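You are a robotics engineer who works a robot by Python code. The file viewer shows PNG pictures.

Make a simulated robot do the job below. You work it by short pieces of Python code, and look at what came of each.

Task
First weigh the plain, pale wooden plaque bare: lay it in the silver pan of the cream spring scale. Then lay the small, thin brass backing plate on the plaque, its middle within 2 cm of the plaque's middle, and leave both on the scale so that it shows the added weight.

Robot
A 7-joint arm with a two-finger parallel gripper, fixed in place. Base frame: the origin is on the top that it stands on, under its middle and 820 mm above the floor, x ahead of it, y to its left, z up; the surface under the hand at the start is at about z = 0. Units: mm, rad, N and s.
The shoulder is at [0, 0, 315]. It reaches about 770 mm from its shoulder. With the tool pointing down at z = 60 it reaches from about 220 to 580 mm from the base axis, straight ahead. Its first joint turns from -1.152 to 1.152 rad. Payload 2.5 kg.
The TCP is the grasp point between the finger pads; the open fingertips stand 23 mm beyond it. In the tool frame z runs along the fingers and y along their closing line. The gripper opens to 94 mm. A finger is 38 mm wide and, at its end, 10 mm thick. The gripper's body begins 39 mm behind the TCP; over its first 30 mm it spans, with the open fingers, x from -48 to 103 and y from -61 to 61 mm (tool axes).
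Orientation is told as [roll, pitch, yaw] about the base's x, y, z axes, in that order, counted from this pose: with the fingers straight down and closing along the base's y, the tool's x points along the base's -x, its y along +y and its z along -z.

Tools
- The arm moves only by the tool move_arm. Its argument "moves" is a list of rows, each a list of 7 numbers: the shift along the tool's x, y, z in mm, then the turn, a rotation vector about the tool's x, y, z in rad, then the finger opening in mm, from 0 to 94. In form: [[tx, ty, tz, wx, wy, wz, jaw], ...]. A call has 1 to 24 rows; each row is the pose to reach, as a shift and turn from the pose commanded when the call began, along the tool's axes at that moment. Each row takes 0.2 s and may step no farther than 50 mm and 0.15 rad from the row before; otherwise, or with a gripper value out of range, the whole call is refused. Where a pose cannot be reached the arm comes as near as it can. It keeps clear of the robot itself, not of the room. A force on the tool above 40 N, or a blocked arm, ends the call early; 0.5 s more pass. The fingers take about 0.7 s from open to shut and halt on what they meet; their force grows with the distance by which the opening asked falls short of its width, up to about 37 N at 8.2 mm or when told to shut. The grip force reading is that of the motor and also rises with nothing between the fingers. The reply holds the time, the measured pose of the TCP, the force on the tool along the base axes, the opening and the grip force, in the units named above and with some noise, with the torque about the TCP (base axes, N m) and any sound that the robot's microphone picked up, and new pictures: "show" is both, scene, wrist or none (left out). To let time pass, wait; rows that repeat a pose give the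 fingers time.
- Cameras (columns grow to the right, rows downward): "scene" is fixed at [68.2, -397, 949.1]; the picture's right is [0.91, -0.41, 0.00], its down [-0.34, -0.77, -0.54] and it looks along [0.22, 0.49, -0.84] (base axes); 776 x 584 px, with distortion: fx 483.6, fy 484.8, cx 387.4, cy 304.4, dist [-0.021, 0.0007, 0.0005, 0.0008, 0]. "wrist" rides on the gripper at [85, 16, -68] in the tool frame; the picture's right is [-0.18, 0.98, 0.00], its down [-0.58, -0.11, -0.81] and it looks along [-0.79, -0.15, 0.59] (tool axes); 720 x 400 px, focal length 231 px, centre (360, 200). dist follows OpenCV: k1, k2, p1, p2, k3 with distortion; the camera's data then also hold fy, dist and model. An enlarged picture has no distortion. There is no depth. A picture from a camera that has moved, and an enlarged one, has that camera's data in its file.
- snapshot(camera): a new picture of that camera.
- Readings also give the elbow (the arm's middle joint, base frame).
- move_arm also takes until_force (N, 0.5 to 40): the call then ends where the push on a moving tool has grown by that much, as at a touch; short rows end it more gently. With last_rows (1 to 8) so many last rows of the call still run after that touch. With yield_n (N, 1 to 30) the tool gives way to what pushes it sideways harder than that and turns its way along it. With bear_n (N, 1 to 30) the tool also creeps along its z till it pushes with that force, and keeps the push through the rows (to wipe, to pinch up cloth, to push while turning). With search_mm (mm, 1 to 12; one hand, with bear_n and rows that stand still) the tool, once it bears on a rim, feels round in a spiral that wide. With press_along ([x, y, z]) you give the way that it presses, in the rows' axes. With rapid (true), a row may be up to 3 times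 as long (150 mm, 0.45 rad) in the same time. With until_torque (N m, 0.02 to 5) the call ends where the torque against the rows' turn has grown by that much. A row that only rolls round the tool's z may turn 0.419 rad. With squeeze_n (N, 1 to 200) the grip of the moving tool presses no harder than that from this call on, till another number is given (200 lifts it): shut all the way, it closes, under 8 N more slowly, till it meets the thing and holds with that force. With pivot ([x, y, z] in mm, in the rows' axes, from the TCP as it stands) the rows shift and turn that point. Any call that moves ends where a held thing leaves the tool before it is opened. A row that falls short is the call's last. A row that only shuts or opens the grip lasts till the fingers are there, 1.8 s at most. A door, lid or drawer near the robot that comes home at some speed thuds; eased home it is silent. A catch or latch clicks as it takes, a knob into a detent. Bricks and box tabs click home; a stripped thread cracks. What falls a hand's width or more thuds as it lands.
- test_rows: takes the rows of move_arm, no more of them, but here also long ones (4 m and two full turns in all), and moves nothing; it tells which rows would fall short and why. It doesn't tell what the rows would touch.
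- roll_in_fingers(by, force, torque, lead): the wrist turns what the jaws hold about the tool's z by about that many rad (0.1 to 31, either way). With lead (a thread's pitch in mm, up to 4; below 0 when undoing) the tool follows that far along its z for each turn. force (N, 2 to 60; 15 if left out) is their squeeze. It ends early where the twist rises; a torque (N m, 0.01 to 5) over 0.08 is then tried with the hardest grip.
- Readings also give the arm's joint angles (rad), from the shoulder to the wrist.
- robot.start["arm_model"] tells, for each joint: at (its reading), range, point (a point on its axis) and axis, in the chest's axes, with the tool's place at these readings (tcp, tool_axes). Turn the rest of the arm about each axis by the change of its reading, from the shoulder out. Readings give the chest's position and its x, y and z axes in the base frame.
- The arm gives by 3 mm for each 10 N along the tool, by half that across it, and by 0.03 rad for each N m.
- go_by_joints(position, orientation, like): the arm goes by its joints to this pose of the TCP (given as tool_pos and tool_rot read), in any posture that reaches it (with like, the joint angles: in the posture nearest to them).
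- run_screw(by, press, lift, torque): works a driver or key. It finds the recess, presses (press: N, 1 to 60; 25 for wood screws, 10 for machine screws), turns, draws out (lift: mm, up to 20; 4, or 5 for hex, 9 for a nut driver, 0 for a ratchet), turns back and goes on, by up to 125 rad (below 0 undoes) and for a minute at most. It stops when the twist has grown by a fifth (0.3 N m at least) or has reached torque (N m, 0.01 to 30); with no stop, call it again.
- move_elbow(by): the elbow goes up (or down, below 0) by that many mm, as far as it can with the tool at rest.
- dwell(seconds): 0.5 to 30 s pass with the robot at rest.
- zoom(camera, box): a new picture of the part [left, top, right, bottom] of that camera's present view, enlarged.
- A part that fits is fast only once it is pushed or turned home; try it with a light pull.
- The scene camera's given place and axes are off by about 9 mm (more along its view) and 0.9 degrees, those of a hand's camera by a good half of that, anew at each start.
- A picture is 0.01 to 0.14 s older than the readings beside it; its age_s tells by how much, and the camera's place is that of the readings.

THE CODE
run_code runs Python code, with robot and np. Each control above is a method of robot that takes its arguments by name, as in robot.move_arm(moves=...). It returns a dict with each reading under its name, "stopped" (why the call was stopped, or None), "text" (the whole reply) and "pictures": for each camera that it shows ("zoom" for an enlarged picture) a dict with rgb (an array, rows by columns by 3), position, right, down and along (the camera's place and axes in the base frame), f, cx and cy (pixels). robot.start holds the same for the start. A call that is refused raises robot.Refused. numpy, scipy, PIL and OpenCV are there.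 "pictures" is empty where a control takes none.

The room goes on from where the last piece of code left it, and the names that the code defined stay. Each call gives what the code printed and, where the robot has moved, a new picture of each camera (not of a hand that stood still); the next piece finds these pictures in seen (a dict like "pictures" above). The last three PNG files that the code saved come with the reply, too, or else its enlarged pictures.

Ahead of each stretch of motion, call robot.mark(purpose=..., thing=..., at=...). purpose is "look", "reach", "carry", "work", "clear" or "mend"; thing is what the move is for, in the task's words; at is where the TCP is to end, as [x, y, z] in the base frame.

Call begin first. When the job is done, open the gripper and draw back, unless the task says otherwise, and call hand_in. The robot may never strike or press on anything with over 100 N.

Request:
begin()

```text
The code runs in /workdir/runs/start0.
time_s: 0.0
tool_pos: [277.9, 232.8, 431.9]
tool_rot: [-0.001, 0.0, 0.0]
force: [0.2, 0.1, -0.3]
ft_torque: [-0.01, 0.01, 0.01]
finger_gap: 94.2
grip_force: 0.1
joint angles: [-0.684, 0.112, 0.017, 1.573, -0.002, 1.457, 0.702]
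elbow: [46.9, 39.4, 610.1]
chest position: [0.2, -0.2, 314.9]
chest axes: [[1.0, 0.0, 0.0], [0.0, 1.0, 0.0], [0.0, 0.0, 1.0]]
at 0 s; pictures: scene, wrist
```

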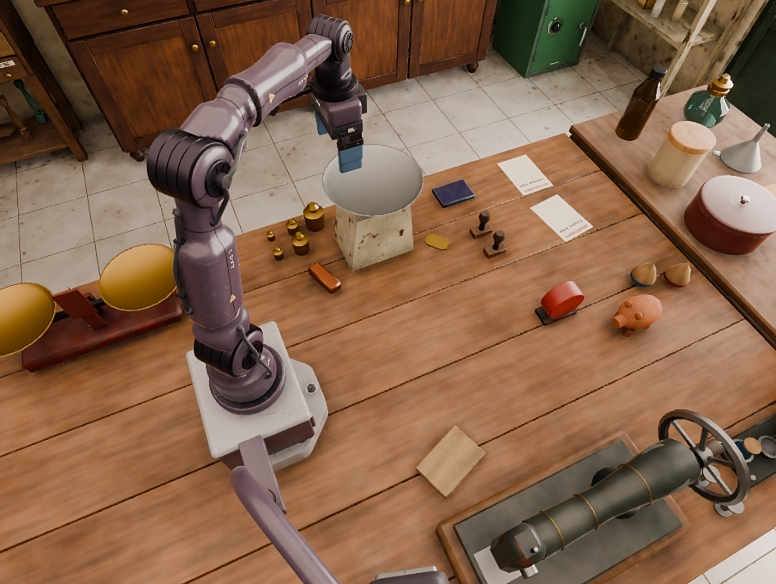

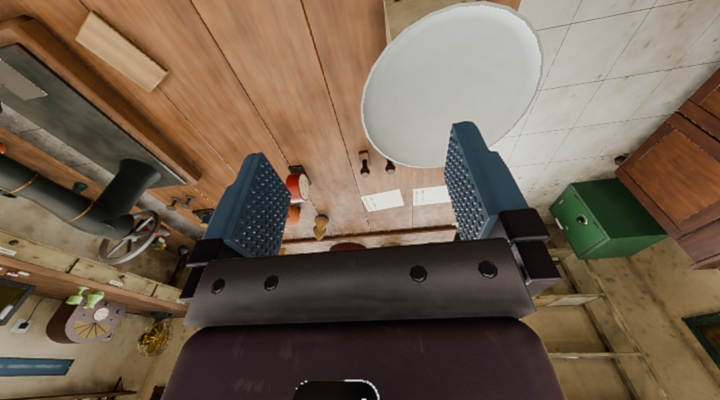

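```python
print(robot.start.keys())
for k,v in robot.start['pictures'].items():
    print(k,{a:b for a,b in v.items() if a!='rgb'})
print(robot.start['arm_model'])
from PIL import Image
def zz(cam,box,name):
    r=robot.zoom(camera=cam,box=box)
    p=r['pictures']['zoom']
    Image.fromarray(p['rgb']).save(name)
    print(name,p['rgb'].shape,{a:b for a,b in p.items() if a!='rgb'})
    return p
z1=zz('scene',[390,405,520,505],'z1.png')
z2=zz('scene',[395,205,485,275],'z2.png')
z3=zz('scene',[290,125,490,285],'z3.png')
```

```text
dict_keys(['stopped', 'text', 'time_s', 'tool_pos', 'tool_rot', 'force', 'ft_torque', 'finger_gap', 'grip_force', 'joint angles', 'elbow', 'chest position', 'chest axes', 'pictures', 'arm_model'])
scene {'position': array([  68.2, -397. ,  949.1]), 'right': array([ 0.9129, -0.4082,  0.    ]), 'down': array([-0.3441, -0.7695, -0.538 ]), 'along': array([ 0.2196,  0.4911, -0.8429]), 'f': 483.6, 'cx': 387.4, 'cy': 304.4, 'fy': 484.8, 'dist': array([-0.021 ,  0.0007,  0.0005,  0.0008,  0.    ]), 'model': 'radial', 'age_s': 0.108}
wrist {'position': array([191.3, 249.6, 501.7]), 'right': array([ 1.849e-01,  9.828e-01, -3.000e-04]), 'down': array([ 0.5814, -0.1091,  0.8063]), 'along': array([ 0.7923, -0.1492, -0.5916]), 'f': 230.7, 'cx': 360.0, 'cy': 200.0, 'age_s': 0.046}
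{'at': [-0.6833, 0.11188, 0.01815, 1.57324, -0.00209, 1.45648, 0.70162], 'range': [[-1.11701, 1.11701], [-1.46608, 2.05949], [-2.56563, 2.56563], [0.03491, 2.56563], [-2.86234, 2.86234], [-2.00713, 2.00713], [-3.00197, 3.00197]], 'point': [[0.0, 0.0, -115.0], [0.0, 0.0, 0.0], [7.8, 6.3, 89.5], [46.7, 38.7, 295.1], [122.0, 102.2, 311.3], [276.8, 233.0, 288.1], [276.8, 233.0, 224.1]], 'axis': [[0.0, 0.0, -1.0], [-0.6314, 0.7755, 0.0], [0.0865, 0.0705, 0.9938], [-0.6452, 0.764, 0.002], [0.7589, 0.6412, -0.114], [-0.6454, 0.7639, -0.0001], [0.0, -0.0001, -1.0]], 'slides': [False, False, False, False, False, False, False], 'tcp': [276.8, 233.0, 117.1], 'tool_axes': [[-1.0, 0.0, 0.0], [0.0, 1.0, -0.0001], [0.0, -0.0001, -1.0]]}
z1.png (584, 776, 3) {'position': array([  68.2, -397. ,  949.1]), 'right': array([ 0.9129, -0.4082,  0.    ]), 'down': array([-0.3441, -0.7695, -0.538 ]), 'along': array([ 0.2196,  0.4911, -0.8429]), 'f': 2807.2, 'cx': -5.9, 'cy': -582.7, 'age_s': 0.108}
z2.png (584, 776, 3) {'position': array([  68.2, -397. ,  949.1]), 'right': array([ 0.9129, -0.4082,  0.    ]), 'down': array([-0.3441, -0.7695, -0.538 ]), 'along': array([ 0.2196,  0.4911, -0.8429]), 'f': 4033.0, 'cx': -51.1, 'cy': 828.2, 'age_s': 0.108}
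z3.png (584, 776, 3) {'position': array([  68.2, -397. ,  949.1]), 'right': array([ 0.9129, -0.4082,  0.    ]), 'down': array([-0.3441, -0.7695, -0.538 ]), 'along': array([ 0.2196,  0.4911, -0.8429]), 'f': 1759.1, 'cx': 378.7, 'cy': 654.0, 'age_s': 0.108}
at 0 s; pictures: z1.png, z2.png, z3.png
```

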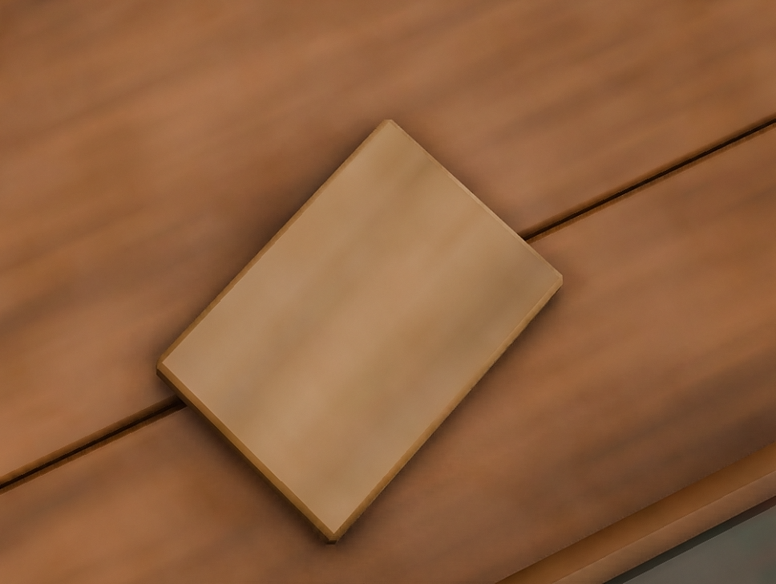

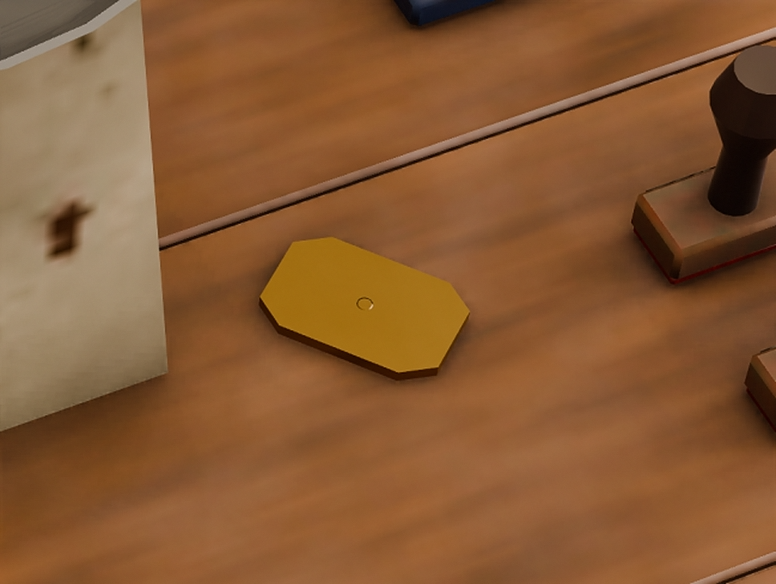

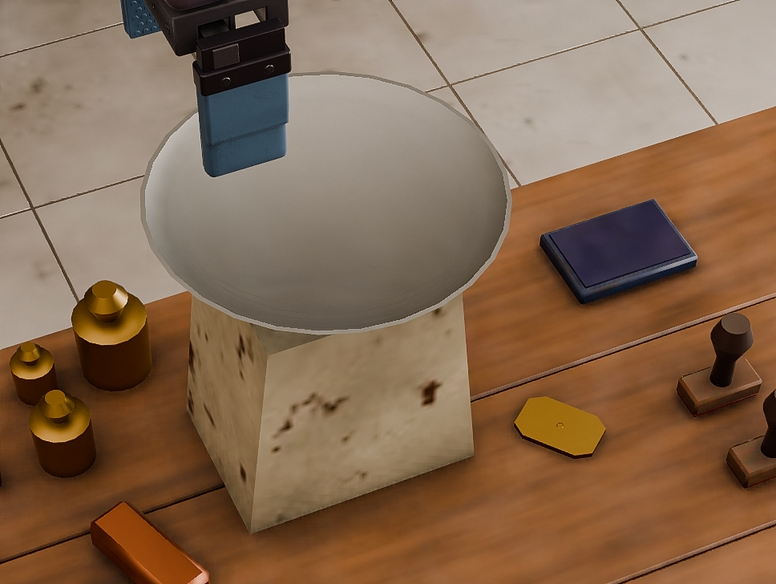

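```python
import cv2
def ray(p,u,v):
    f=p['f']; fy=p.get('fy',f)
    if 'dist' in p:
        K=np.array([[f,0,p['cx']],[0,fy,p['cy']],[0,0,1.]])
        x,y=cv2.undistortPoints(np.array([[[u,v]]],float),K,np.array(p['dist']))[0,0]
    else:
        x,y=(u-p['cx'])/f,(v-p['cy'])/fy
    d=x*np.array(p['right'])+y*np.array(p['down'])+np.array(p['along'])
    return np.array(p['position'],float),d/np.linalg.norm(d)
def onz(p,u,v,z):
    o,d=ray(p,u,v); return o+d*(z-o[2])/d[2]
def proj(p,P):
    q=np.array(P,float)-p['position']
    x,y,z=q@p['right'],q@p['down'],q@p['along']
    x/=z;y/=z
    if 'dist' in p:
        k1,k2,p1,p2,k3=p['dist'];r=x*x+y*y
        s=1+k1*r+k2*r*r+k3*r**3
        x,y=x*s+2*p1*x*y+p2*(r+2*x*x),y*s+p1*(r+2*y*y)+2*p2*x*y
    return np.array([p['cx']+p['f']*x,p['cy']+p.get('fy',p['f'])*y])
def tri(*obs):
    A=np.zeros((3,3));b=np.zeros(3);rs=[]
    for p,u,v in obs:
        o,d=ray(p,u,v);M=np.eye(3)-np.outer(d,d);A+=M;b+=M@o;rs.append((o,M))
    P=np.linalg.solve(A,b)
    return P,[round(float(np.linalg.norm(M@(P-o))),1) for o,M in rs]
np.set_printoptions(precision=1,suppress=True)
for z in (10,15):
    c=np.array([onz(z1,u,v,z) for u,v in [(389,118),(565,277),(333,543),(155,366)]]);print(c,c.mean(0),[np.linalg.norm(c[i]-c[(i+1)%4]) for i in range(4)])
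c=np.array([onz(z2,u,v,4) for u,v in [(293,241),(333,237),(450,281),(469,312),(438,368),(397,372),(279,326),(260,297)]]);print(c,c.mean(0),onz(z2,365,303,4))
print([onz(z3,u,v,0) for u,v in [(251,532),(474,456),(187,415)]])
w1=zz('wrist',[50,0,200,110],'w1.png')
w2=zz('wrist',[330,0,580,190],'w2.png')
w3=zz('scene',[400,390,776,584],'w3.png')
```

```text
[[ 320.1 -164.8   10. ]
 [ 347.7 -236.3   10. ]
 [ 238.4 -278.8   10. ]
 [ 210.8 -206.7   10. ]] [ 279.2 -221.7   10. ] [np.float64(76.61955479812535), np.float64(117.2780305568824), np.float64(77.17644645677431), np.float64(117.03478482617236)]
[[ 318.8 -166.1   15. ]
 [ 346.2 -237.2   15. ]
 [ 237.5 -279.4   15. ]
 [ 210.1 -207.7   15. ]] [ 278.1 -222.6   15. ] [np.float64(76.21161339253419), np.float64(116.65361339919485), np.float64(76.76554002265244), np.float64(116.41166276874414)]
[[497.9 305.5   4. ]
 [509.8 301.9   4. ]
 [534.3 271.8   4. ]
 [533.9 258.6   4. ]
 [515.1 243.2   4. ]
 [503.2 246.9   4. ]
 [478.9 277.2   4. ]
 [478.7 289.7   4. ]] [506.5 274.4   4. ] [506.7 274.6   4. ]
[array([277. , 279.4,   0. ]), array([441.6, 277. ,   0. ]), array([273.9, 392.2,   0. ])]
w1.png (400, 720, 3) {'position': array([191.3, 249.6, 501.7]), 'right': array([ 0.2,  1. , -0. ]), 'down': array([ 0.6, -0.1,  0.8]), 'along': array([ 0.8, -0.1, -0.6]), 'f': 838.9, 'cx': 1214.5, 'cy': 727.3, 'age_s': 0.046}
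w2.png (400, 720, 3) {'position': array([191.3, 249.6, 501.7]), 'right': array([ 0.2,  1. , -0. ]), 'down': array([ 0.6, -0.1,  0.8]), 'along': array([ 0.8, -0.1, -0.6]), 'f': 485.7, 'cx': 160.0, 'cy': 421.1, 'age_s': 0.046}
w3.png (584, 776, 3) {'position': array([  68.2, -397. ,  949.1]), 'right': array([ 0.9, -0.4,  0. ]), 'down': array([-0.3, -0.8, -0.5]), 'along': array([ 0.2,  0.5, -0.8]), 'f': 979.7, 'cx': -25.6, 'cy': -51.2, 'age_s': 0.108}
at 0 s; pictures: w1.png, w2.png, w3.png
```

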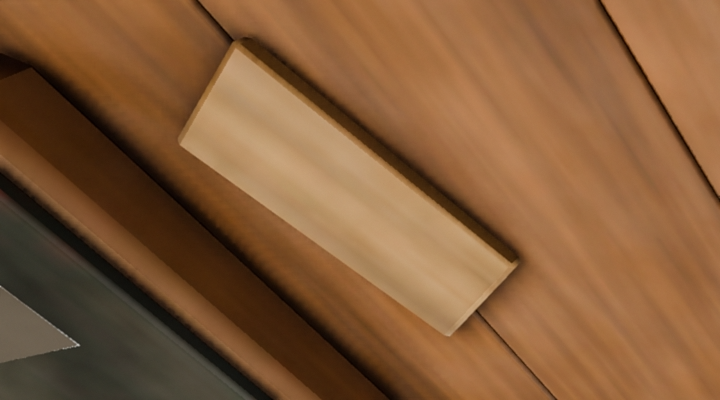

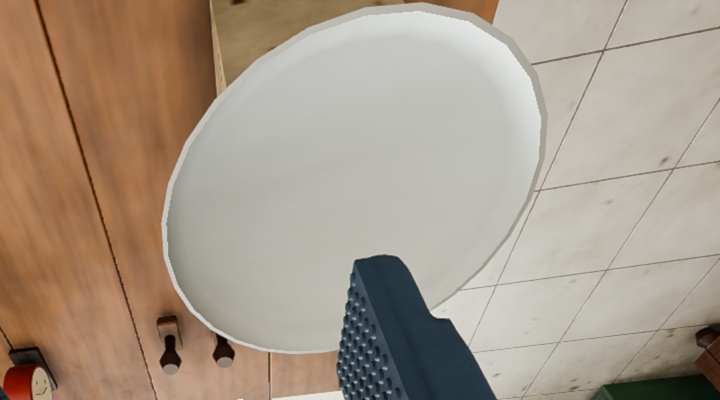

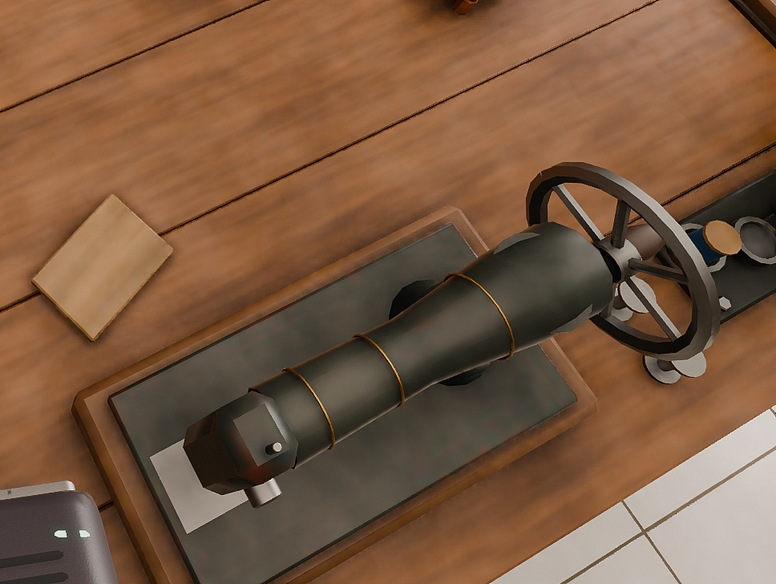

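```python
for a,b in zip([(389,118),(565,277),(333,543),(155,366)],[(520,263),(450,337),(177,142),(236,39)]):
    print(tri((z1,*a),(w1,*b)), onz(w1,*b,12))
from scipy.optimize import least_squares
rimS=[(141,203),(150,160),(175,127),(330,72),(380,78),(430,96),(475,128),(503,168),(511,205),(500,245),(470,283),(420,315),(370,330),(320,334),(270,329),(220,311),(180,283),(152,245)]
rimW=[(162,225),(170,180),(188,137),(217,96),(258,58),(310,28),(365,8),(420,2),(472,13),(513,40),(538,78),(548,120),(543,170),(525,218),(495,260),(460,292),(330,352),(290,354),(240,345),(200,322),(175,290),(165,262)]
def res(x):
    r=[]
    for p,pts in ((z3,rimS),(w2,rimW)):
        for u,v in pts:
            P=onz(p,u,v,x[2]); r.append(np.hypot(*(P[:2]-x[:2]))-x[3])
    return r
s=least_squares(res,[350,330,200,100]);print(s.x,np.array(s.fun))
for p,pts in ((z3,rimS),(w2,rimW)):
  for z in (170,180,190,200,210):
    f=lambda x:[np.hypot(*(onz(p,u,v,z)[:2]-x[:2]))-x[2] for u,v in pts]
    t=least_squares(f,[350,330,100]);print(z,t.x,np.std(t.fun))
# sewing machine
print([onz(w3,u,v,z) for u,v,z in [(75,395,40),(455,205,40),(75,410,0),(250,390,280),(530,225,280),(185,440,230)]])
```

```text
(array([ 327.7, -166.5,   20.9]), [10.2, 10.2]) [ 341.1 -176.3   12. ]
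(array([ 354.2, -237.8,   25.3]), [10.6, 10.6]) [ 370.3 -254.1   12. ]
(array([ 246.2, -280.8,   24.7]), [10.3, 10.3]) [ 258.4 -297.3   12. ]
(array([ 219.2, -209.6,   22.6]), [10.2, 10.2]) [ 230.2 -221.8   12. ]
[364.9 320.5 236.3 105.9] [  9.5   8.2   5.2  -6.   -9.1 -11.8 -12.5 -10.1  -6.8  -3.9  -0.3   4.2
   7.1   9.2  11.1  11.5  11.   10.1  -5.1  -7.5  -8.7  -9.6 -10.4 -11.2
 -10.4  -9.   -7.6  -5.7  -3.4  -0.6   2.8   7.    9.5  10.1  11.7  10.1
   8.    4.6   0.8  -2.1]
170 [380.3 383.2 116.4] 0.8998009166693908
180 [376.3 373.2 114.9] 0.8882516814406525
190 [372.3 363.2 113.4] 0.876702446211939
200 [368.3 353.2 111.9] 0.8651532109832221
210 [364.3 343.2 110.4] 0.8536039757545045
170 [422.1 342.6 133.3] 0.6000355573626416
180 [415.2 339.8 129.2] 0.5819458510809878
190 [408.2 337.  125.2] 0.5638561447993258
200 [401.3 334.2 121.2] 0.545766438517667
210 [394.3 331.4 117.2] 0.5276767322360014
[array([ 199.1, -314.5,   40. ]), array([ 601.9, -314.2,   40. ]), array([ 199.2, -321.7,    0. ]), array([ 266.4, -378.7,  280. ]), array([ 499. , -368.3,  280. ]), array([ 225.5, -385.7,  230. ])]
at 0 s; pictures: none, as the robot has not moved
```

```python
s1=zz('scene',[295,95,405,180],'s1.png')
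s2=zz('scene',[480,145,615,250],'s2.png')
w4=zz('wrist',[340,140,470,220],'w4.png')
```

```text
s1.png (584, 776, 3) {'position': array([  68.2, -397. ,  949.1]), 'right': array([ 0.9, -0.4,  0. ]), 'down': array([-0.3, -0.8, -0.5]), 'along': array([ 0.2,  0.5, -0.8]), 'f': 3288.7, 'cx': 644.3, 'cy': 1428.8, 'age_s': 0.108}
s2.png (584, 776, 3) {'position': array([  68.2, -397. ,  949.1]), 'right': array([ 0.9, -0.4,  0. ]), 'down': array([-0.3, -0.8, -0.5]), 'along': array([ 0.2,  0.5, -0.8]), 'f': 2667.9, 'cx': -499.1, 'cy': 883.2, 'age_s': 0.108}
w4.png (400, 720, 3) {'position': array([191.3, 249.6, 501.7]), 'right': array([ 0.2,  1. , -0. ]), 'down': array([ 0.6, -0.1,  0.8]), 'along': array([ 0.8, -0.1, -0.6]), 'f': 1153.4, 'cx': 135.0, 'cy': 300.0, 'age_s': 0.046}
at 0 s; pictures: s1.png, s2.png, w4.png
```

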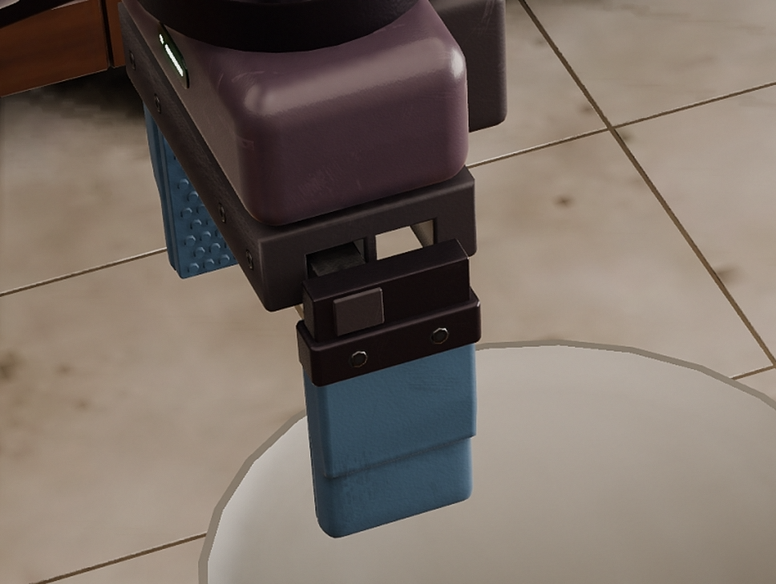

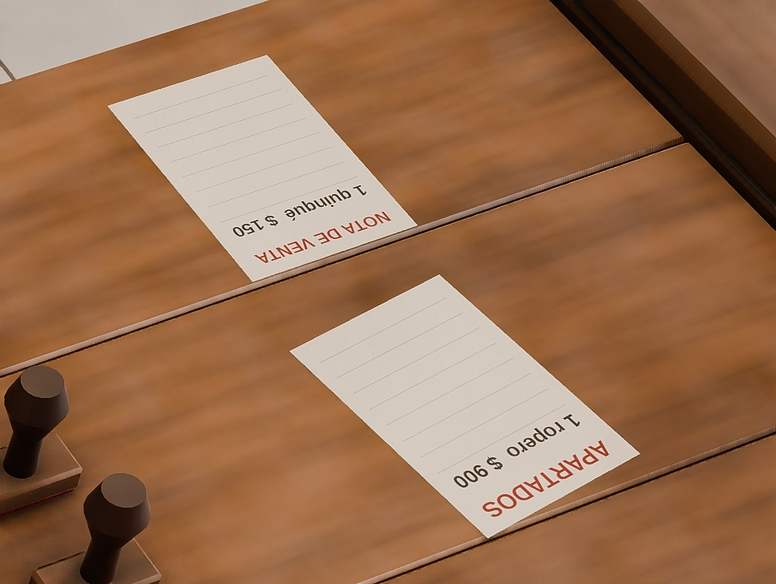

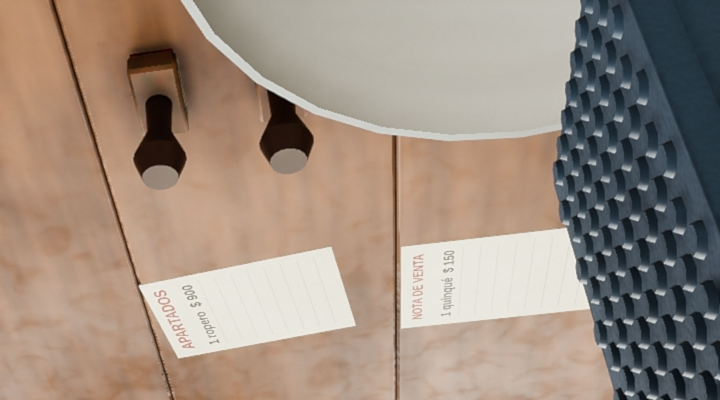

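```python
w5=zz('wrist',[180,135,340,275],'w5.png')
w6=zz('wrist',[410,110,570,255],'w6.png')
s3=zz('scene',[160,305,360,485],'s3.png')
```

```text
w5.png (400, 720, 3) {'position': array([191.3, 249.6, 501.7]), 'right': array([ 0.2,  1. , -0. ]), 'down': array([ 0.6, -0.1,  0.8]), 'along': array([ 0.8, -0.1, -0.6]), 'f': 659.1, 'cx': 645.7, 'cy': 185.7, 'age_s': 0.046}
w6.png (400, 720, 3) {'position': array([191.3, 249.6, 501.7]), 'right': array([ 0.2,  1. , -0. ]), 'down': array([ 0.6, -0.1,  0.8]), 'along': array([ 0.8, -0.1, -0.6]), 'f': 636.4, 'cx': 1.4, 'cy': 248.3, 'age_s': 0.046}
s3.png (584, 776, 3) {'position': array([  68.2, -397. ,  949.1]), 'right': array([ 0.9, -0.4,  0. ]), 'down': array([-0.3, -0.8, -0.5]), 'along': array([ 0.2,  0.5, -0.8]), 'f': 1559.1, 'cx': 801.8, 'cy': -1.8, 'age_s': 0.108}
at 0 s; pictures: w5.png, w6.png, s3.png
```

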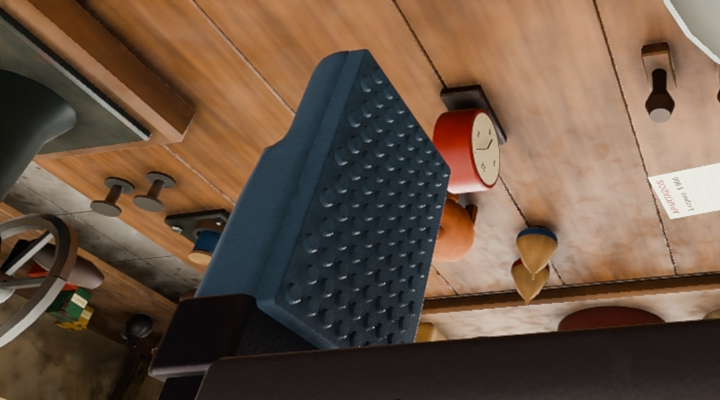

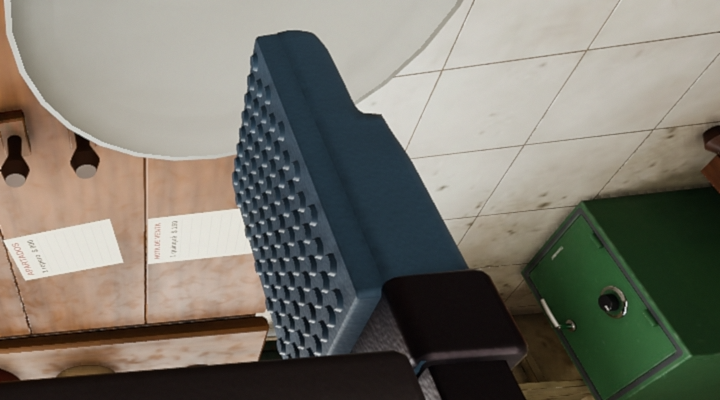

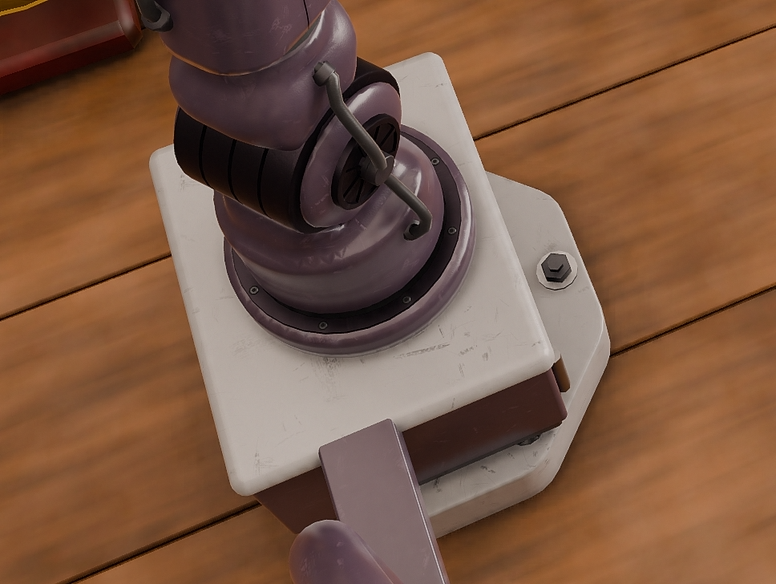

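```python
from scipy.spatial.transform import Rotation as Ro
R0=np.diag([-1.,1,-1])
def Rtool(rot): return Ro.from_euler('xyz',rot).as_matrix()@R0
def corr(p,d):
    A=np.array([p['right'],p['down'],p['along']]).T
    U,_,Vt=np.linalg.svd(A);A=U@Vt
    q=dict(p);q['position']=np.array(p['position'])+A@d[:3]
    B=A@Ro.from_rotvec(d[3:6]).as_matrix()
    q['right'],q['down'],q['along']=B.T
    return q
def isS(p): return abs(p['position'][2]-949.1)<0.01
T0=np.array(robot.start['tool_pos']);RT0=Rtool(robot.start['tool_rot'])
tp=lambda v:T0+RT0@np.array(v,float)
# fixed points: (P, pic,u,v,sigma_mm)
fixed=[(tp([19,-57,23]),s1,328,541,1.5),(tp([-19,-57,23]),s1,472,497,1.5),(tp([19,47,23]),s1,180,280,1.5),
       (tp([19,-47,23]),w5,367,48,1),(tp([-19,-47,23]),w5,451,168,1),(tp([19,47,23]),w6,255,36,1),(tp([-19,47,23]),w6,233,172,1.5)]
for P,p,u,v,s in fixed: print(proj(p,P),(u,v))
pts={ # name:(zspec, obs)
 'a1':(0.3,[(s2,290,351),(w4,331,247)]),'a2':(0.3,[(s2,439,274),(w4,356,325)]),'a3':(0.3,[(s2,640,454),(w4,179,358)]),'a4':(0.3,[(s2,487,538),(w4,139,285)]),
 'n1':(0.3,[(s2,253,281),(w4,401,247)]),'n2':(0.3,[(s2,417,225),(w4,401,328)]),
 'st1':(None,[(s2,43,381),(w4,288,161)]),'st2':(None,[(s2,123,490),(w4,160,177)]),
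 'p1':(None,[(z1,389,118),(w1,520,263)]),'p2':(None,[(z1,565,277),(w1,450,337)]),'p3':(None,[(z1,333,541),(w1,177,142)]),'p4':(None,[(z1,156,364),(w1,236,39)]),
}
rims=[(z3,rimS),(w2,rimW)]
def BA():
    names=list(pts)
    x0=np.r_[np.zeros(12),365,330,210,110,np.concatenate([tri(*pts[n][1])[0] for n in names])]
    def f(x):
        cache={}
        def C(p):
            if id(p) not in cache: cache[id(p)]=corr(p,x[:6] if isS(p) else x[6:12])
            return cache[id(p)]
        r=list(x[:3]/[5,5,8])+list(x[3:6]/0.010)+list(x[6:9]/3)+list(x[9:12]/0.006)
        for P,p,u,v,s in fixed:
            q=C(p);dep=(P-q['position'])@q['along'];r+=list((proj(q,P)-[u,v])*dep/p['f']/s)
        for i,n in enumerate(names):
            P=x[16+3*i:19+3*i];zs,ob=pts[n]
            if zs is not None:r.append((P[2]-zs)/0.7)
            for p,u,v in ob:
                base=483.6 if isS(p) else 230.7
                r+=list((proj(C(p),P)-[u,v])*base/p['f']/(0.4 if isS(p) else 0.7))
        for p,pp in rims:
            for u,v in pp:
                P=onz(C(p),u,v,x[14]);r.append((np.hypot(*(P[:2]-x[12:14]))-x[15])/1.5)
        return np.array(r)
    s=least_squares(f,x0,x_scale='jac')
    global dS,dW,PP,pan
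    dS,dW,pan=s.x[:6],s.x[6:12],s.x[12:16]
    sd=np.sqrt(np.diag(np.linalg.inv(s.jac.T@s.jac)))
    PP={n:s.x[16+3*i:19+3*i] for i,n in enumerate(names)}
    print('cost',round(2*s.cost,1),'n',len(s.fun)-len(x0),'max',np.abs(s.fun).max().round(1))
    print('scene',dS[:3],np.degrees(dS[3:]).round(2).tolist(),'wrist',dW[:3],np.degrees(dW[3:]).round(2).tolist());print('pan',pan,sd[12:16])
    for i,n in enumerate(names):print(n,PP[n],sd[16+3*i:19+3*i])
    return s
s=BA()
def CC(p): return corr(p,dS if isS(p) else dW)
print(onz(CC(z2),365,303,4))
```

```text
[392.  517.2] (328, 541)
[539.7 472.2] (472, 497)
[239.3 256.4] (180, 280)
[365.2  26.3] (367, 48)
[453.5 157.1] (451, 168)
[259.6  10.5] (255, 36)
[235.  168.8] (233, 172)
cost 24.0 n 68 max 2.0
scene [  4.9  -3.9 -16.1] [-0.16, 0.82, 0.12] wrist [ 0.2 -2.7 -0.9] [0.2, 0.03, 0.07]
pan [380.  328.  223.7 110.5] [1.5 1.3 1.2 0.6]
a1 [818.6 270.    0.4] [4.  3.2 0.7]
a2 [916.8 283.7   0.3] [4.6 3.6 0.7]
a3 [935.1 145.1   0.3] [4.9 3.6 0.7]
a4 [836.6 132.1   0.3] [4.2 3.2 0.7]
n1 [828.2 317.6   0.4] [4.  3.3 0.7]
n2 [927.  317.1   0.3] [4.7 3.7 0.7]
st1 [648.2 247.8  75.1] [3.6 2.8 2.9]
st2 [647.4 178.4  74.9] [3.6 2.6 2.8]
p1 [ 338.  -176.3    7.4] [2.8 2.9 3.2]
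p2 [ 365.  -249.9   10.9] [3.2 3.2 3.2]
p3 [ 253.5 -291.8   11.9] [3.  3.4 3.4]
p4 [ 226.2 -218.4   11.1] [2.7 3.1 3.3]
[530.8 267.2   4. ]
at 0 s; pictures: none, as the robot has not moved
```

```python
cmdP=T0.copy();cmdR=Rtool([0,0,0])
def mkrows(poses):
    rows=[]
    for P,R,j in poses:
        rows.append([*map(float,cmdR.T@(np.array(P)-cmdP)),*map(float,Ro.from_matrix(cmdR.T@R).as_rotvec()),float(j)])
    return rows
def test(P,R,j=94):
    r=robot.test_rows(moves=mkrows([(P,R,j)]));print(r['text']);return r
test([296,-234,95],Rtool([0,0,.36]));test([296,-234,25],Rtool([0,0,.36]))
test([380,328,225],Rtool([0,0,.7]));test([380,328,300],Rtool([0,0,.7]))
test([531,267,24],Rtool([0,0,.68]))
a1=zz('scene',[240,0,400,180],'a1.png')
a2=zz('scene',[130,0,390,260],'a2.png')
print([onz(CC(w3),u,v,z) for u,v,z in [(75,395,40),(455,205,40),(75,410,0),(250,390,280),(530,225,280),(185,440,230)]])
print([onz(CC(z3),u,v,0) for u,v in [(251,532),(474,456),(187,415)]])
```

```text
every row is in reach
every row is in reach
every row is in reach
every row is in reach
would fall short: row 1 (row 1: the arm is stretched; short by 5.0 mm and 0.0 rad; no clear posture reaches the last pose from here; it does with the tool turned by [0.332, -0.401, 0.0] rad about the base axes)
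a1.png (584, 776, 3) {'position': array([  68.2, -397. ,  949.1]), 'right': array([ 0.9, -0.4,  0. ]), 'down': array([-0.3, -0.8, -0.5]), 'along': array([ 0.2,  0.5, -0.8]), 'f': 1542.2, 'cx': 605.9, 'cy': 979.9, 'age_s': 0.108}
a2.png (584, 776, 3) {'position': array([  68.2, -397. ,  949.1]), 'right': array([ 0.9, -0.4,  0. ]), 'down': array([-0.3, -0.8, -0.5]), 'along': array([ 0.2,  0.5, -0.8]), 'f': 1067.6, 'cx': 674.1, 'cy': 681.4, 'age_s': 0.108}
[array([ 212.7, -327.8,   40. ]), array([ 624.9, -331. ,   40. ]), array([ 213. , -335.5,    0. ]), array([ 280. , -391.9,  280. ]), array([ 520.1, -383.5,  280. ]), array([ 238.1, -399.1,  230. ])]
[array([297. , 272.7,  -0. ]), array([464.4, 269.8,   0. ]), array([294.8, 386.4,   0. ])]
at 0 s; pictures: scene, wrist, a1.png, a2.png
```

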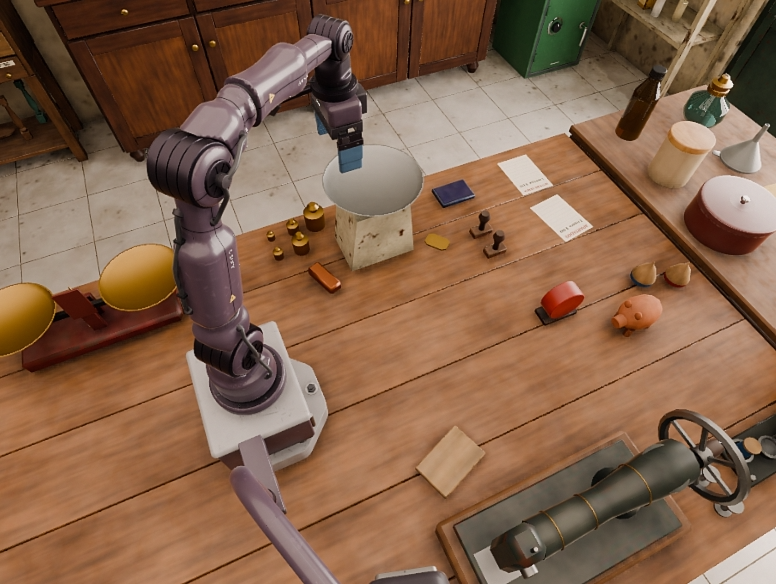

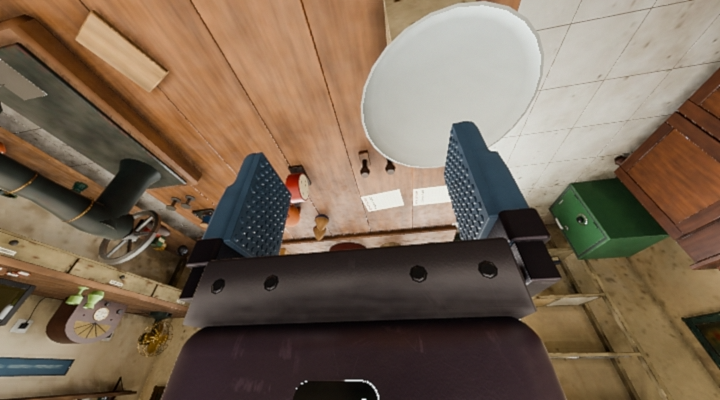

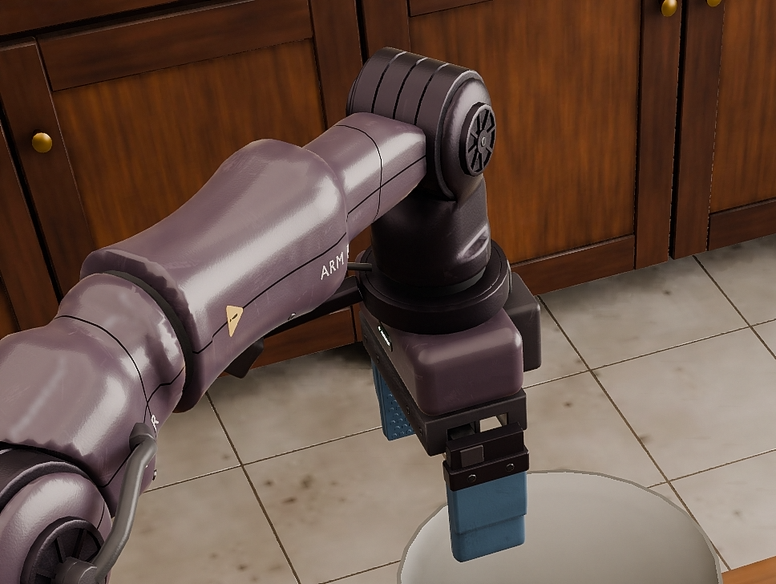

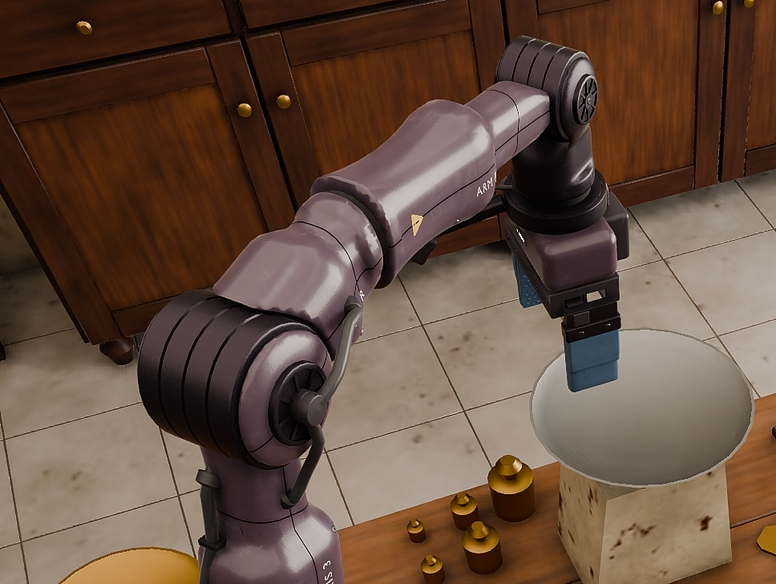

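```python
from scipy.spatial.transform import Slerp
from scipy.special import comb
cmdJ=94.
def bez(ctrl,t):
    ctrl=np.array(ctrl,float);n=len(ctrl)-1
    return sum(comb(n,i)*np.outer(t**i*(1-t)**(n-i),ctrl[i]) for i in range(n+1))
def prof(n,ramp=3):
    w=np.array([min(1,(i+1)/(ramp+.5),(n-i)/(ramp+.5)) for i in range(n)]);return np.cumsum(w)/w.sum()
def plan(ctrl,R1,j1,n,rs=(0,1),js=(0,1),ramp=3,P0=None,Ra=None,j0=None):
    P0=cmdP if P0 is None else P0;Ra=cmdR if Ra is None else Ra;j0=cmdJ if j0 is None else j0
    t=np.linspace(0,1,400);B=bez([P0]+list(ctrl),t)
    L=np.r_[0,np.cumsum(np.linalg.norm(np.diff(B,axis=0),axis=1))];L=L/L[-1] if L[-1]>1e-6 else t
    sl=Slerp([0,1],Ro.from_matrix([Ra,R1]));out=[]
    for s in prof(n,ramp):
        P=np.array([np.interp(s,L,B[:,k]) for k in range(3)])
        a=np.clip((s-rs[0])/(rs[1]-rs[0]),0,1);b=np.clip((s-js[0])/(js[1]-js[0]),0,1)
        out.append((P,sl(a).as_matrix(),j0+(j1-j0)*b))
    return out
def steps(poses):
    Ps=[cmdP]+[p[0] for p in poses];Rs=[cmdR]+[p[1] for p in poses]
    return max(np.linalg.norm(np.diff(Ps,axis=0),axis=1)),max(Ro.from_matrix(a.T@b).magnitude() for a,b in zip(Rs,Rs[1:]))
def go(poses,**kw):
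    global cmdP,cmdR,cmdJ,last
    last=robot.move_arm(moves=mkrows(poses),**kw)
    print(last['text'])
    if last['stopped']:
        cmdP=np.array(last['tool_pos'],float);cmdR=Rtool(last['tool_rot'])
    else:
        cmdP,cmdR,cmdJ=np.array(poses[-1][0],float),poses[-1][1],poses[-1][2]
    return last
ps=plan([[285,0,330],[293,-226,230],[294,-232,85]],Rtool([0,0,.36]),94,16,rs=(0,.9))
print(steps(ps))
robot.mark(purpose='reach',thing='pale wooden plaque',at=[296,-234,25])
r=go(ps)
```

```text
(np.float64(45.000252253499475), 0.029787234042553297)
time_s: 3.7
tool_pos: [291.7, -230.9, 84.3]
tool_rot: [-0.003, -0.002, 0.363]
force: [0.6, 0.6, -0.3]
ft_torque: [0.0, 0.0, 0.0]
finger_gap: 94.2
grip_force: 0.0
joint angles: [0.412, 0.771, -0.309, 1.972, 0.489, 0.471, -1.442]
elbow: [205.7, -95.9, 512.9]
joints allow a turn about the tool's z of: [4.887, -2.618]
chest position: [0.2, -0.2, 314.9]
chest axes: [[1.0, 0.0, 0.0], [0.0, 1.0, 0.0], [0.0, 0.0, 1.0]]
at 4 s; pictures: scene, wrist
```

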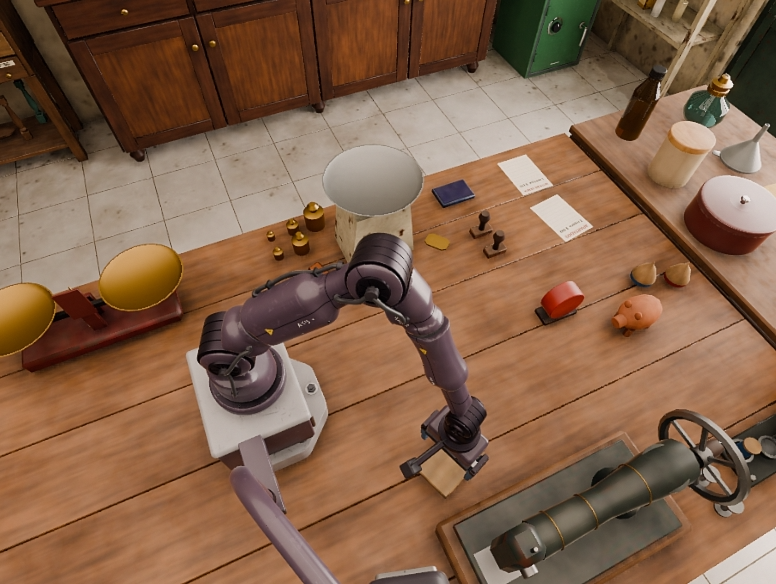

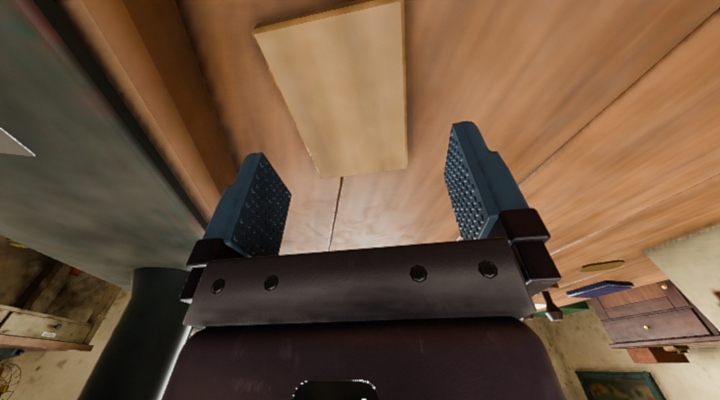

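```python
w7=zz('wrist',[200,0,470,190],'w7.png')
w8=zz('wrist',[530,215,720,330],'w8.png')
s4=zz('scene',[380,380,520,505],'s4.png')
T1=np.array(last['tool_pos']);RT1=Rtool(last['tool_rot'])
```

```text
w7.png (400, 720, 3) {'position': array([ 208. , -246.5,  153. ]), 'right': array([-0.2,  1. ,  0. ]), 'down': array([0.6, 0.1, 0.8]), 'along': array([ 0.8,  0.1, -0.6]), 'f': 485.7, 'cx': 412.6, 'cy': 421.1, 'age_s': 0.042}
w8.png (400, 720, 3) {'position': array([ 208. , -246.5,  153. ]), 'right': array([-0.2,  1. ,  0. ]), 'down': array([0.6, 0.1, 0.8]), 'along': array([ 0.8,  0.1, -0.6]), 'f': 802.4, 'cx': -532.2, 'cy': -52.2, 'age_s': 0.042}
s4.png (584, 776, 3) {'position': array([  68.2, -397. ,  949.1]), 'right': array([ 0.9, -0.4,  0. ]), 'down': array([-0.3, -0.8, -0.5]), 'along': array([ 0.2,  0.5, -0.8]), 'f': 2248.9, 'cx': 95.9, 'cy': -350.7, 'age_s': 0.069}
at 4 s; pictures: w7.png, w8.png, s4.png
```

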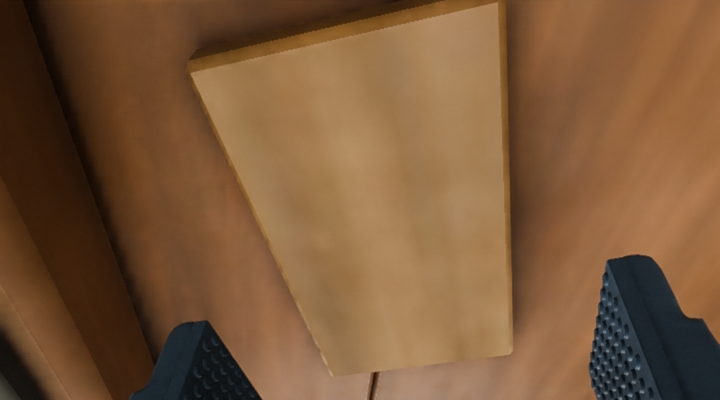

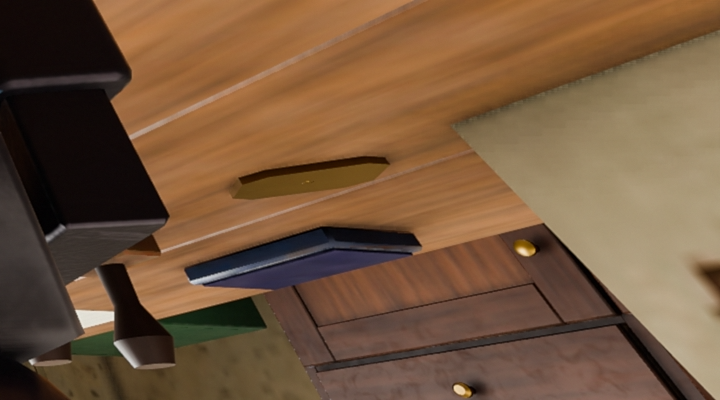

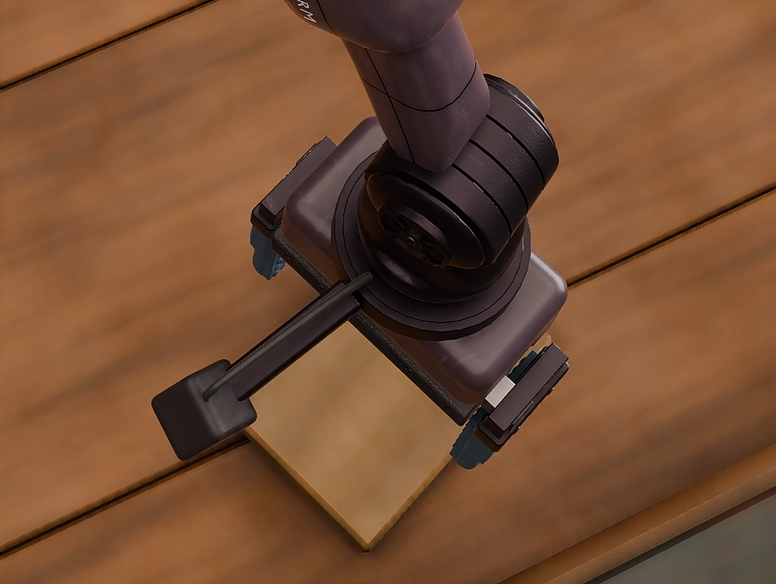

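```python
pts['p1']=(None,[(z1,390,121),(w1,515,265),(w7,509,353)])
pts['p2']=(None,[(z1,561,277),(w1,449,334),(w7,335,375)])
pts['p3']=(None,[(z1,333,535),(w1,181,143),(w7,191,73)])
pts['p4']=(None,[(z1,163,361),(w1,238,45),(w7,498,2)])
pts['bc']=(None,[(z2,365,303),(w8,307,182)])
pts['sc']=(0,[(z2,167,374),(w8,452,125)])
s=BA()
c=np.array([PP[k] for k in ('p1','p2','p3','p4')]);print(c.mean(0),[np.linalg.norm(c[i]-c[(i+1)%4]) for i in range(4)])
d=c[0]+c[1]-c[2]-c[3];print(np.arctan2(d[1],d[0]))
for z in (9,12):
    c=np.array([onz(CC(w7),u,v,z) for u,v in [(509,353),(335,375),(191,73),(498,2)]]);print(c.mean(0),[round(np.linalg.norm(c[i]-c[(i+1)%4]),1) for i in range(4)])
    d=c[0]+c[1]-c[2]-c[3];print(np.arctan2(d[1],d[0]))
# thickness from the first wrist view
for dz in (0,8,10,12,14):print(dz,proj(CC(w1),PP['p4']+[-2,1,-dz]),proj(CC(w1),PP['p1']+[1,2,-dz]))
w=Image.fromarray(w1['rgb']).crop((200,15,320,95)).resize((960,640),Image.BICUBIC).point(lambda v:int(255*(v/255)**0.5));w.save('t.png')
```

```text
cost 31.6 n 79 max 2.6
scene [  5.5  -2.1 -20.5] [-0.07, 0.98, -0.41] wrist [-0.7 -3.4 -1.4] [-0.16, 0.46, -0.05]
pan [381.6 329.6 223.2 111.4] [1.1 0.9 1.1 0.4]
a1 [825.8 274.7   0.3] [2.3 1.7 0.7]
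a2 [925.4 289.5   0.3] [2.6 1.9 0.7]
a3 [944.9 150.1   0.3] [2.5 1.7 0.7]
a4 [845.1 136.    0.3] [2.2 1.6 0.7]
n1 [835.2 322.7   0.4] [2.4 1.8 0.7]
n2 [935.4 323.2   0.3] [2.7 1.9 0.7]
st1 [653.6 251.1  74.7] [2.5 2.  2.8]
st2 [653.3 181.2  74.5] [2.3 1.8 2.7]
p1 [ 344.  -179.7    6.9] [1.2 0.8 1.5]
p2 [ 371.  -251.4    7.3] [1.4 0.7 1.6]
p3 [ 261.2 -293.1    8.6] [1.1 0.8 2. ]
p4 [ 234.2 -221.7    8.3] [0.9 0.7 2. ]
bc [535.8 269.7   2.2] [1.6 2.2 1.9]
sc [467.8 270.4  -0.2] [1.5 1.6 0.7]
[ 302.6 -236.5    7.8] [np.float64(76.56934618141895), np.float64(117.47141621111295), np.float64(76.3321211799183), np.float64(117.5589837618429)]
0.36431488647074417
[ 301.6 -236.7    9. ] [np.float64(75.5), np.float64(115.5), np.float64(76.1), np.float64(115.8)]
0.3663532226183678
[ 299.5 -236.9   12. ] [np.float64(73.9), np.float64(113.1), np.float64(74.5), np.float64(113.3)]
0.3663532226183678
0 [235.1  39.5] [519.  266.7]
8 [246.7  34. ] [525.7 260. ]
10 [249.5  32.7] [527.4 258.3]
12 [252.4  31.3] [529.1 256.6]
14 [255.2  30. ] [530.7 255. ]
at 4 s; pictures: t.png
```

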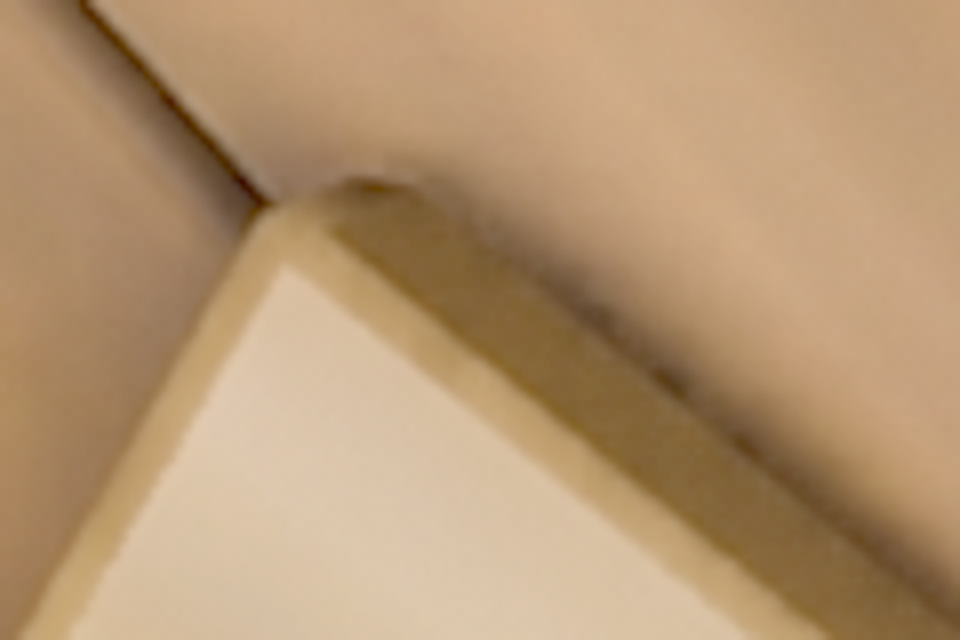

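```python
cmdP=np.array(last['tool_pos'],float);cmdR=Rtool([-0.002,-0.001,0.362])
ps=plan([[301,-236.7,70],[301,-236.7,50],[301,-236.7,25]],Rtool([0,0,.365]),94,5,ramp=2)
ps+=[(ps[-1][0],ps[-1][1],94),(ps[-1][0],ps[-1][1],68)]
ps.pop(-2)
print([p[0] for p in ps])
robot.mark(purpose='reach',thing='pale wooden plaque',at=[301,-236.7,25])
r=go(ps[:-1])
r=go(ps[-1:])
```

```text
[array([ 295. , -232.9,   78.2]), array([ 299. , -235.4,   64.6]), array([ 300.7, -236.5,   46.7]), array([ 301. , -236.7,   32.2]), array([ 301. , -236.7,   25. ]), array([ 301. , -236.7,   25. ])]
time_s: 5.1
tool_pos: [301.8, -239.5, 26.7]
tool_rot: [-0.003, -0.002, 0.363]
force: [-0.9, -0.2, 0.1]
ft_torque: [0.0, -0.01, 0.0]
finger_gap: 94.2
grip_force: 0.1
joint angles: [0.476, 0.955, -0.229, 1.859, 0.52, 0.387, -1.463]
elbow: [229.7, -124.7, 468.2]
joints allow a turn about the tool's z of: [4.887, -2.793]
chest position: [0.2, -0.2, 314.9]
chest axes: [[1.0, 0.0, 0.0], [0.0, 1.0, 0.0], [0.0, 0.0, 1.0]]
time_s: 5.7
tool_pos: [301.9, -239.5, 26.7]
tool_rot: [-0.003, -0.002, 0.363]
force: [-0.8, 0.3, 0.1]
mean force: [-0.03, -0.2, 0.17]
ft_torque: [-0.01, -0.01, 0.03]
finger_gap: 78.7
grip_force: 37.0
joint angles: [0.478, 0.955, -0.229, 1.859, 0.52, 0.386, -1.463]
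elbow: [229.7, -124.7, 468.2]
joints allow a turn about the tool's z of: [4.887, -2.793]
chest position: [0.2, -0.2, 314.9]
chest axes: [[1.0, 0.0, 0.0], [0.0, 1.0, 0.0], [0.0, 0.0, 1.0]]
at 6 s; pictures: scene, wrist
```

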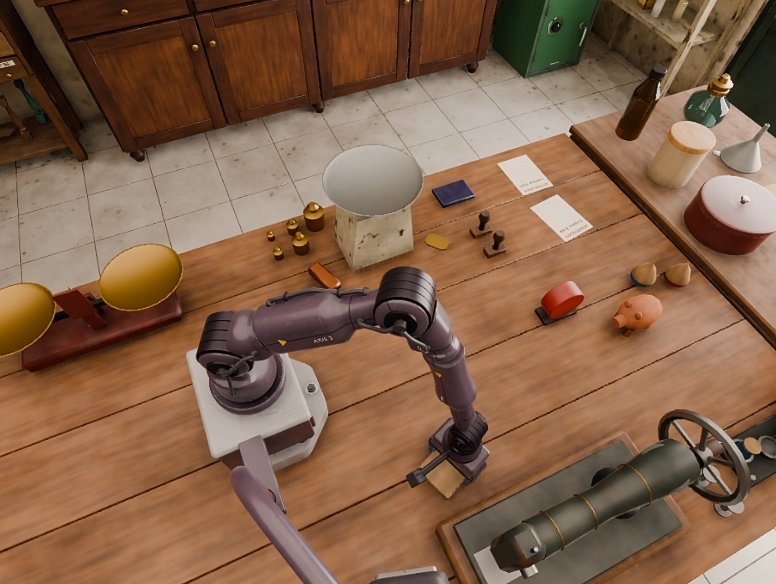

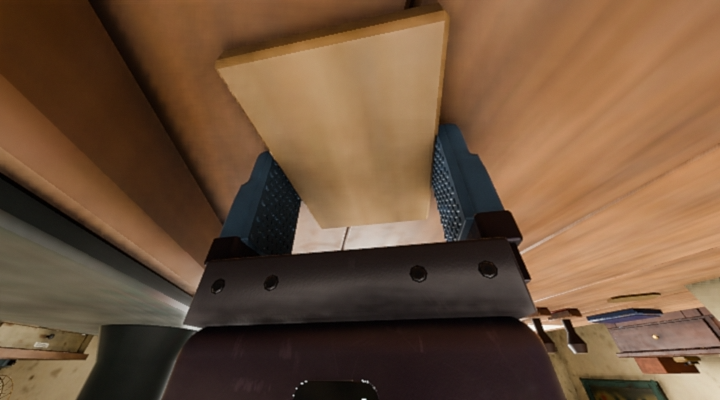

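```python
w9=zz('wrist',[180,0,520,240],'w9.png')
w10=zz('wrist',[520,240,720,370],'w10.png')
s5=zz('scene',[305,135,465,275],'s5.png')
T2=np.array(last['tool_pos']);RT2=Rtool(last['tool_rot'])
```

```text
w9.png (400, 720, 3) {'position': array([ 217.2, -252.8,   96.2]), 'right': array([-0.2,  1. ,  0. ]), 'down': array([0.6, 0.1, 0.8]), 'along': array([ 0.8,  0.1, -0.6]), 'f': 384.5, 'cx': 376.7, 'cy': 333.3, 'age_s': 0.049}
w10.png (400, 720, 3) {'position': array([ 217.2, -252.8,   96.2]), 'right': array([-0.2,  1. ,  0. ]), 'down': array([0.6, 0.1, 0.8]), 'along': array([ 0.8,  0.1, -0.6]), 'f': 709.8, 'cx': -387.7, 'cy': -123.1, 'age_s': 0.049}
s5.png (584, 776, 3) {'position': array([  68.2, -397. ,  949.1]), 'right': array([ 0.9, -0.4,  0. ]), 'down': array([-0.3, -0.8, -0.5]), 'along': array([ 0.2,  0.5, -0.8]), 'f': 2011.6, 'cx': 398.3, 'cy': 705.6, 'age_s': 0.077}
at 6 s; pictures: w9.png, w10.png, s5.png
```

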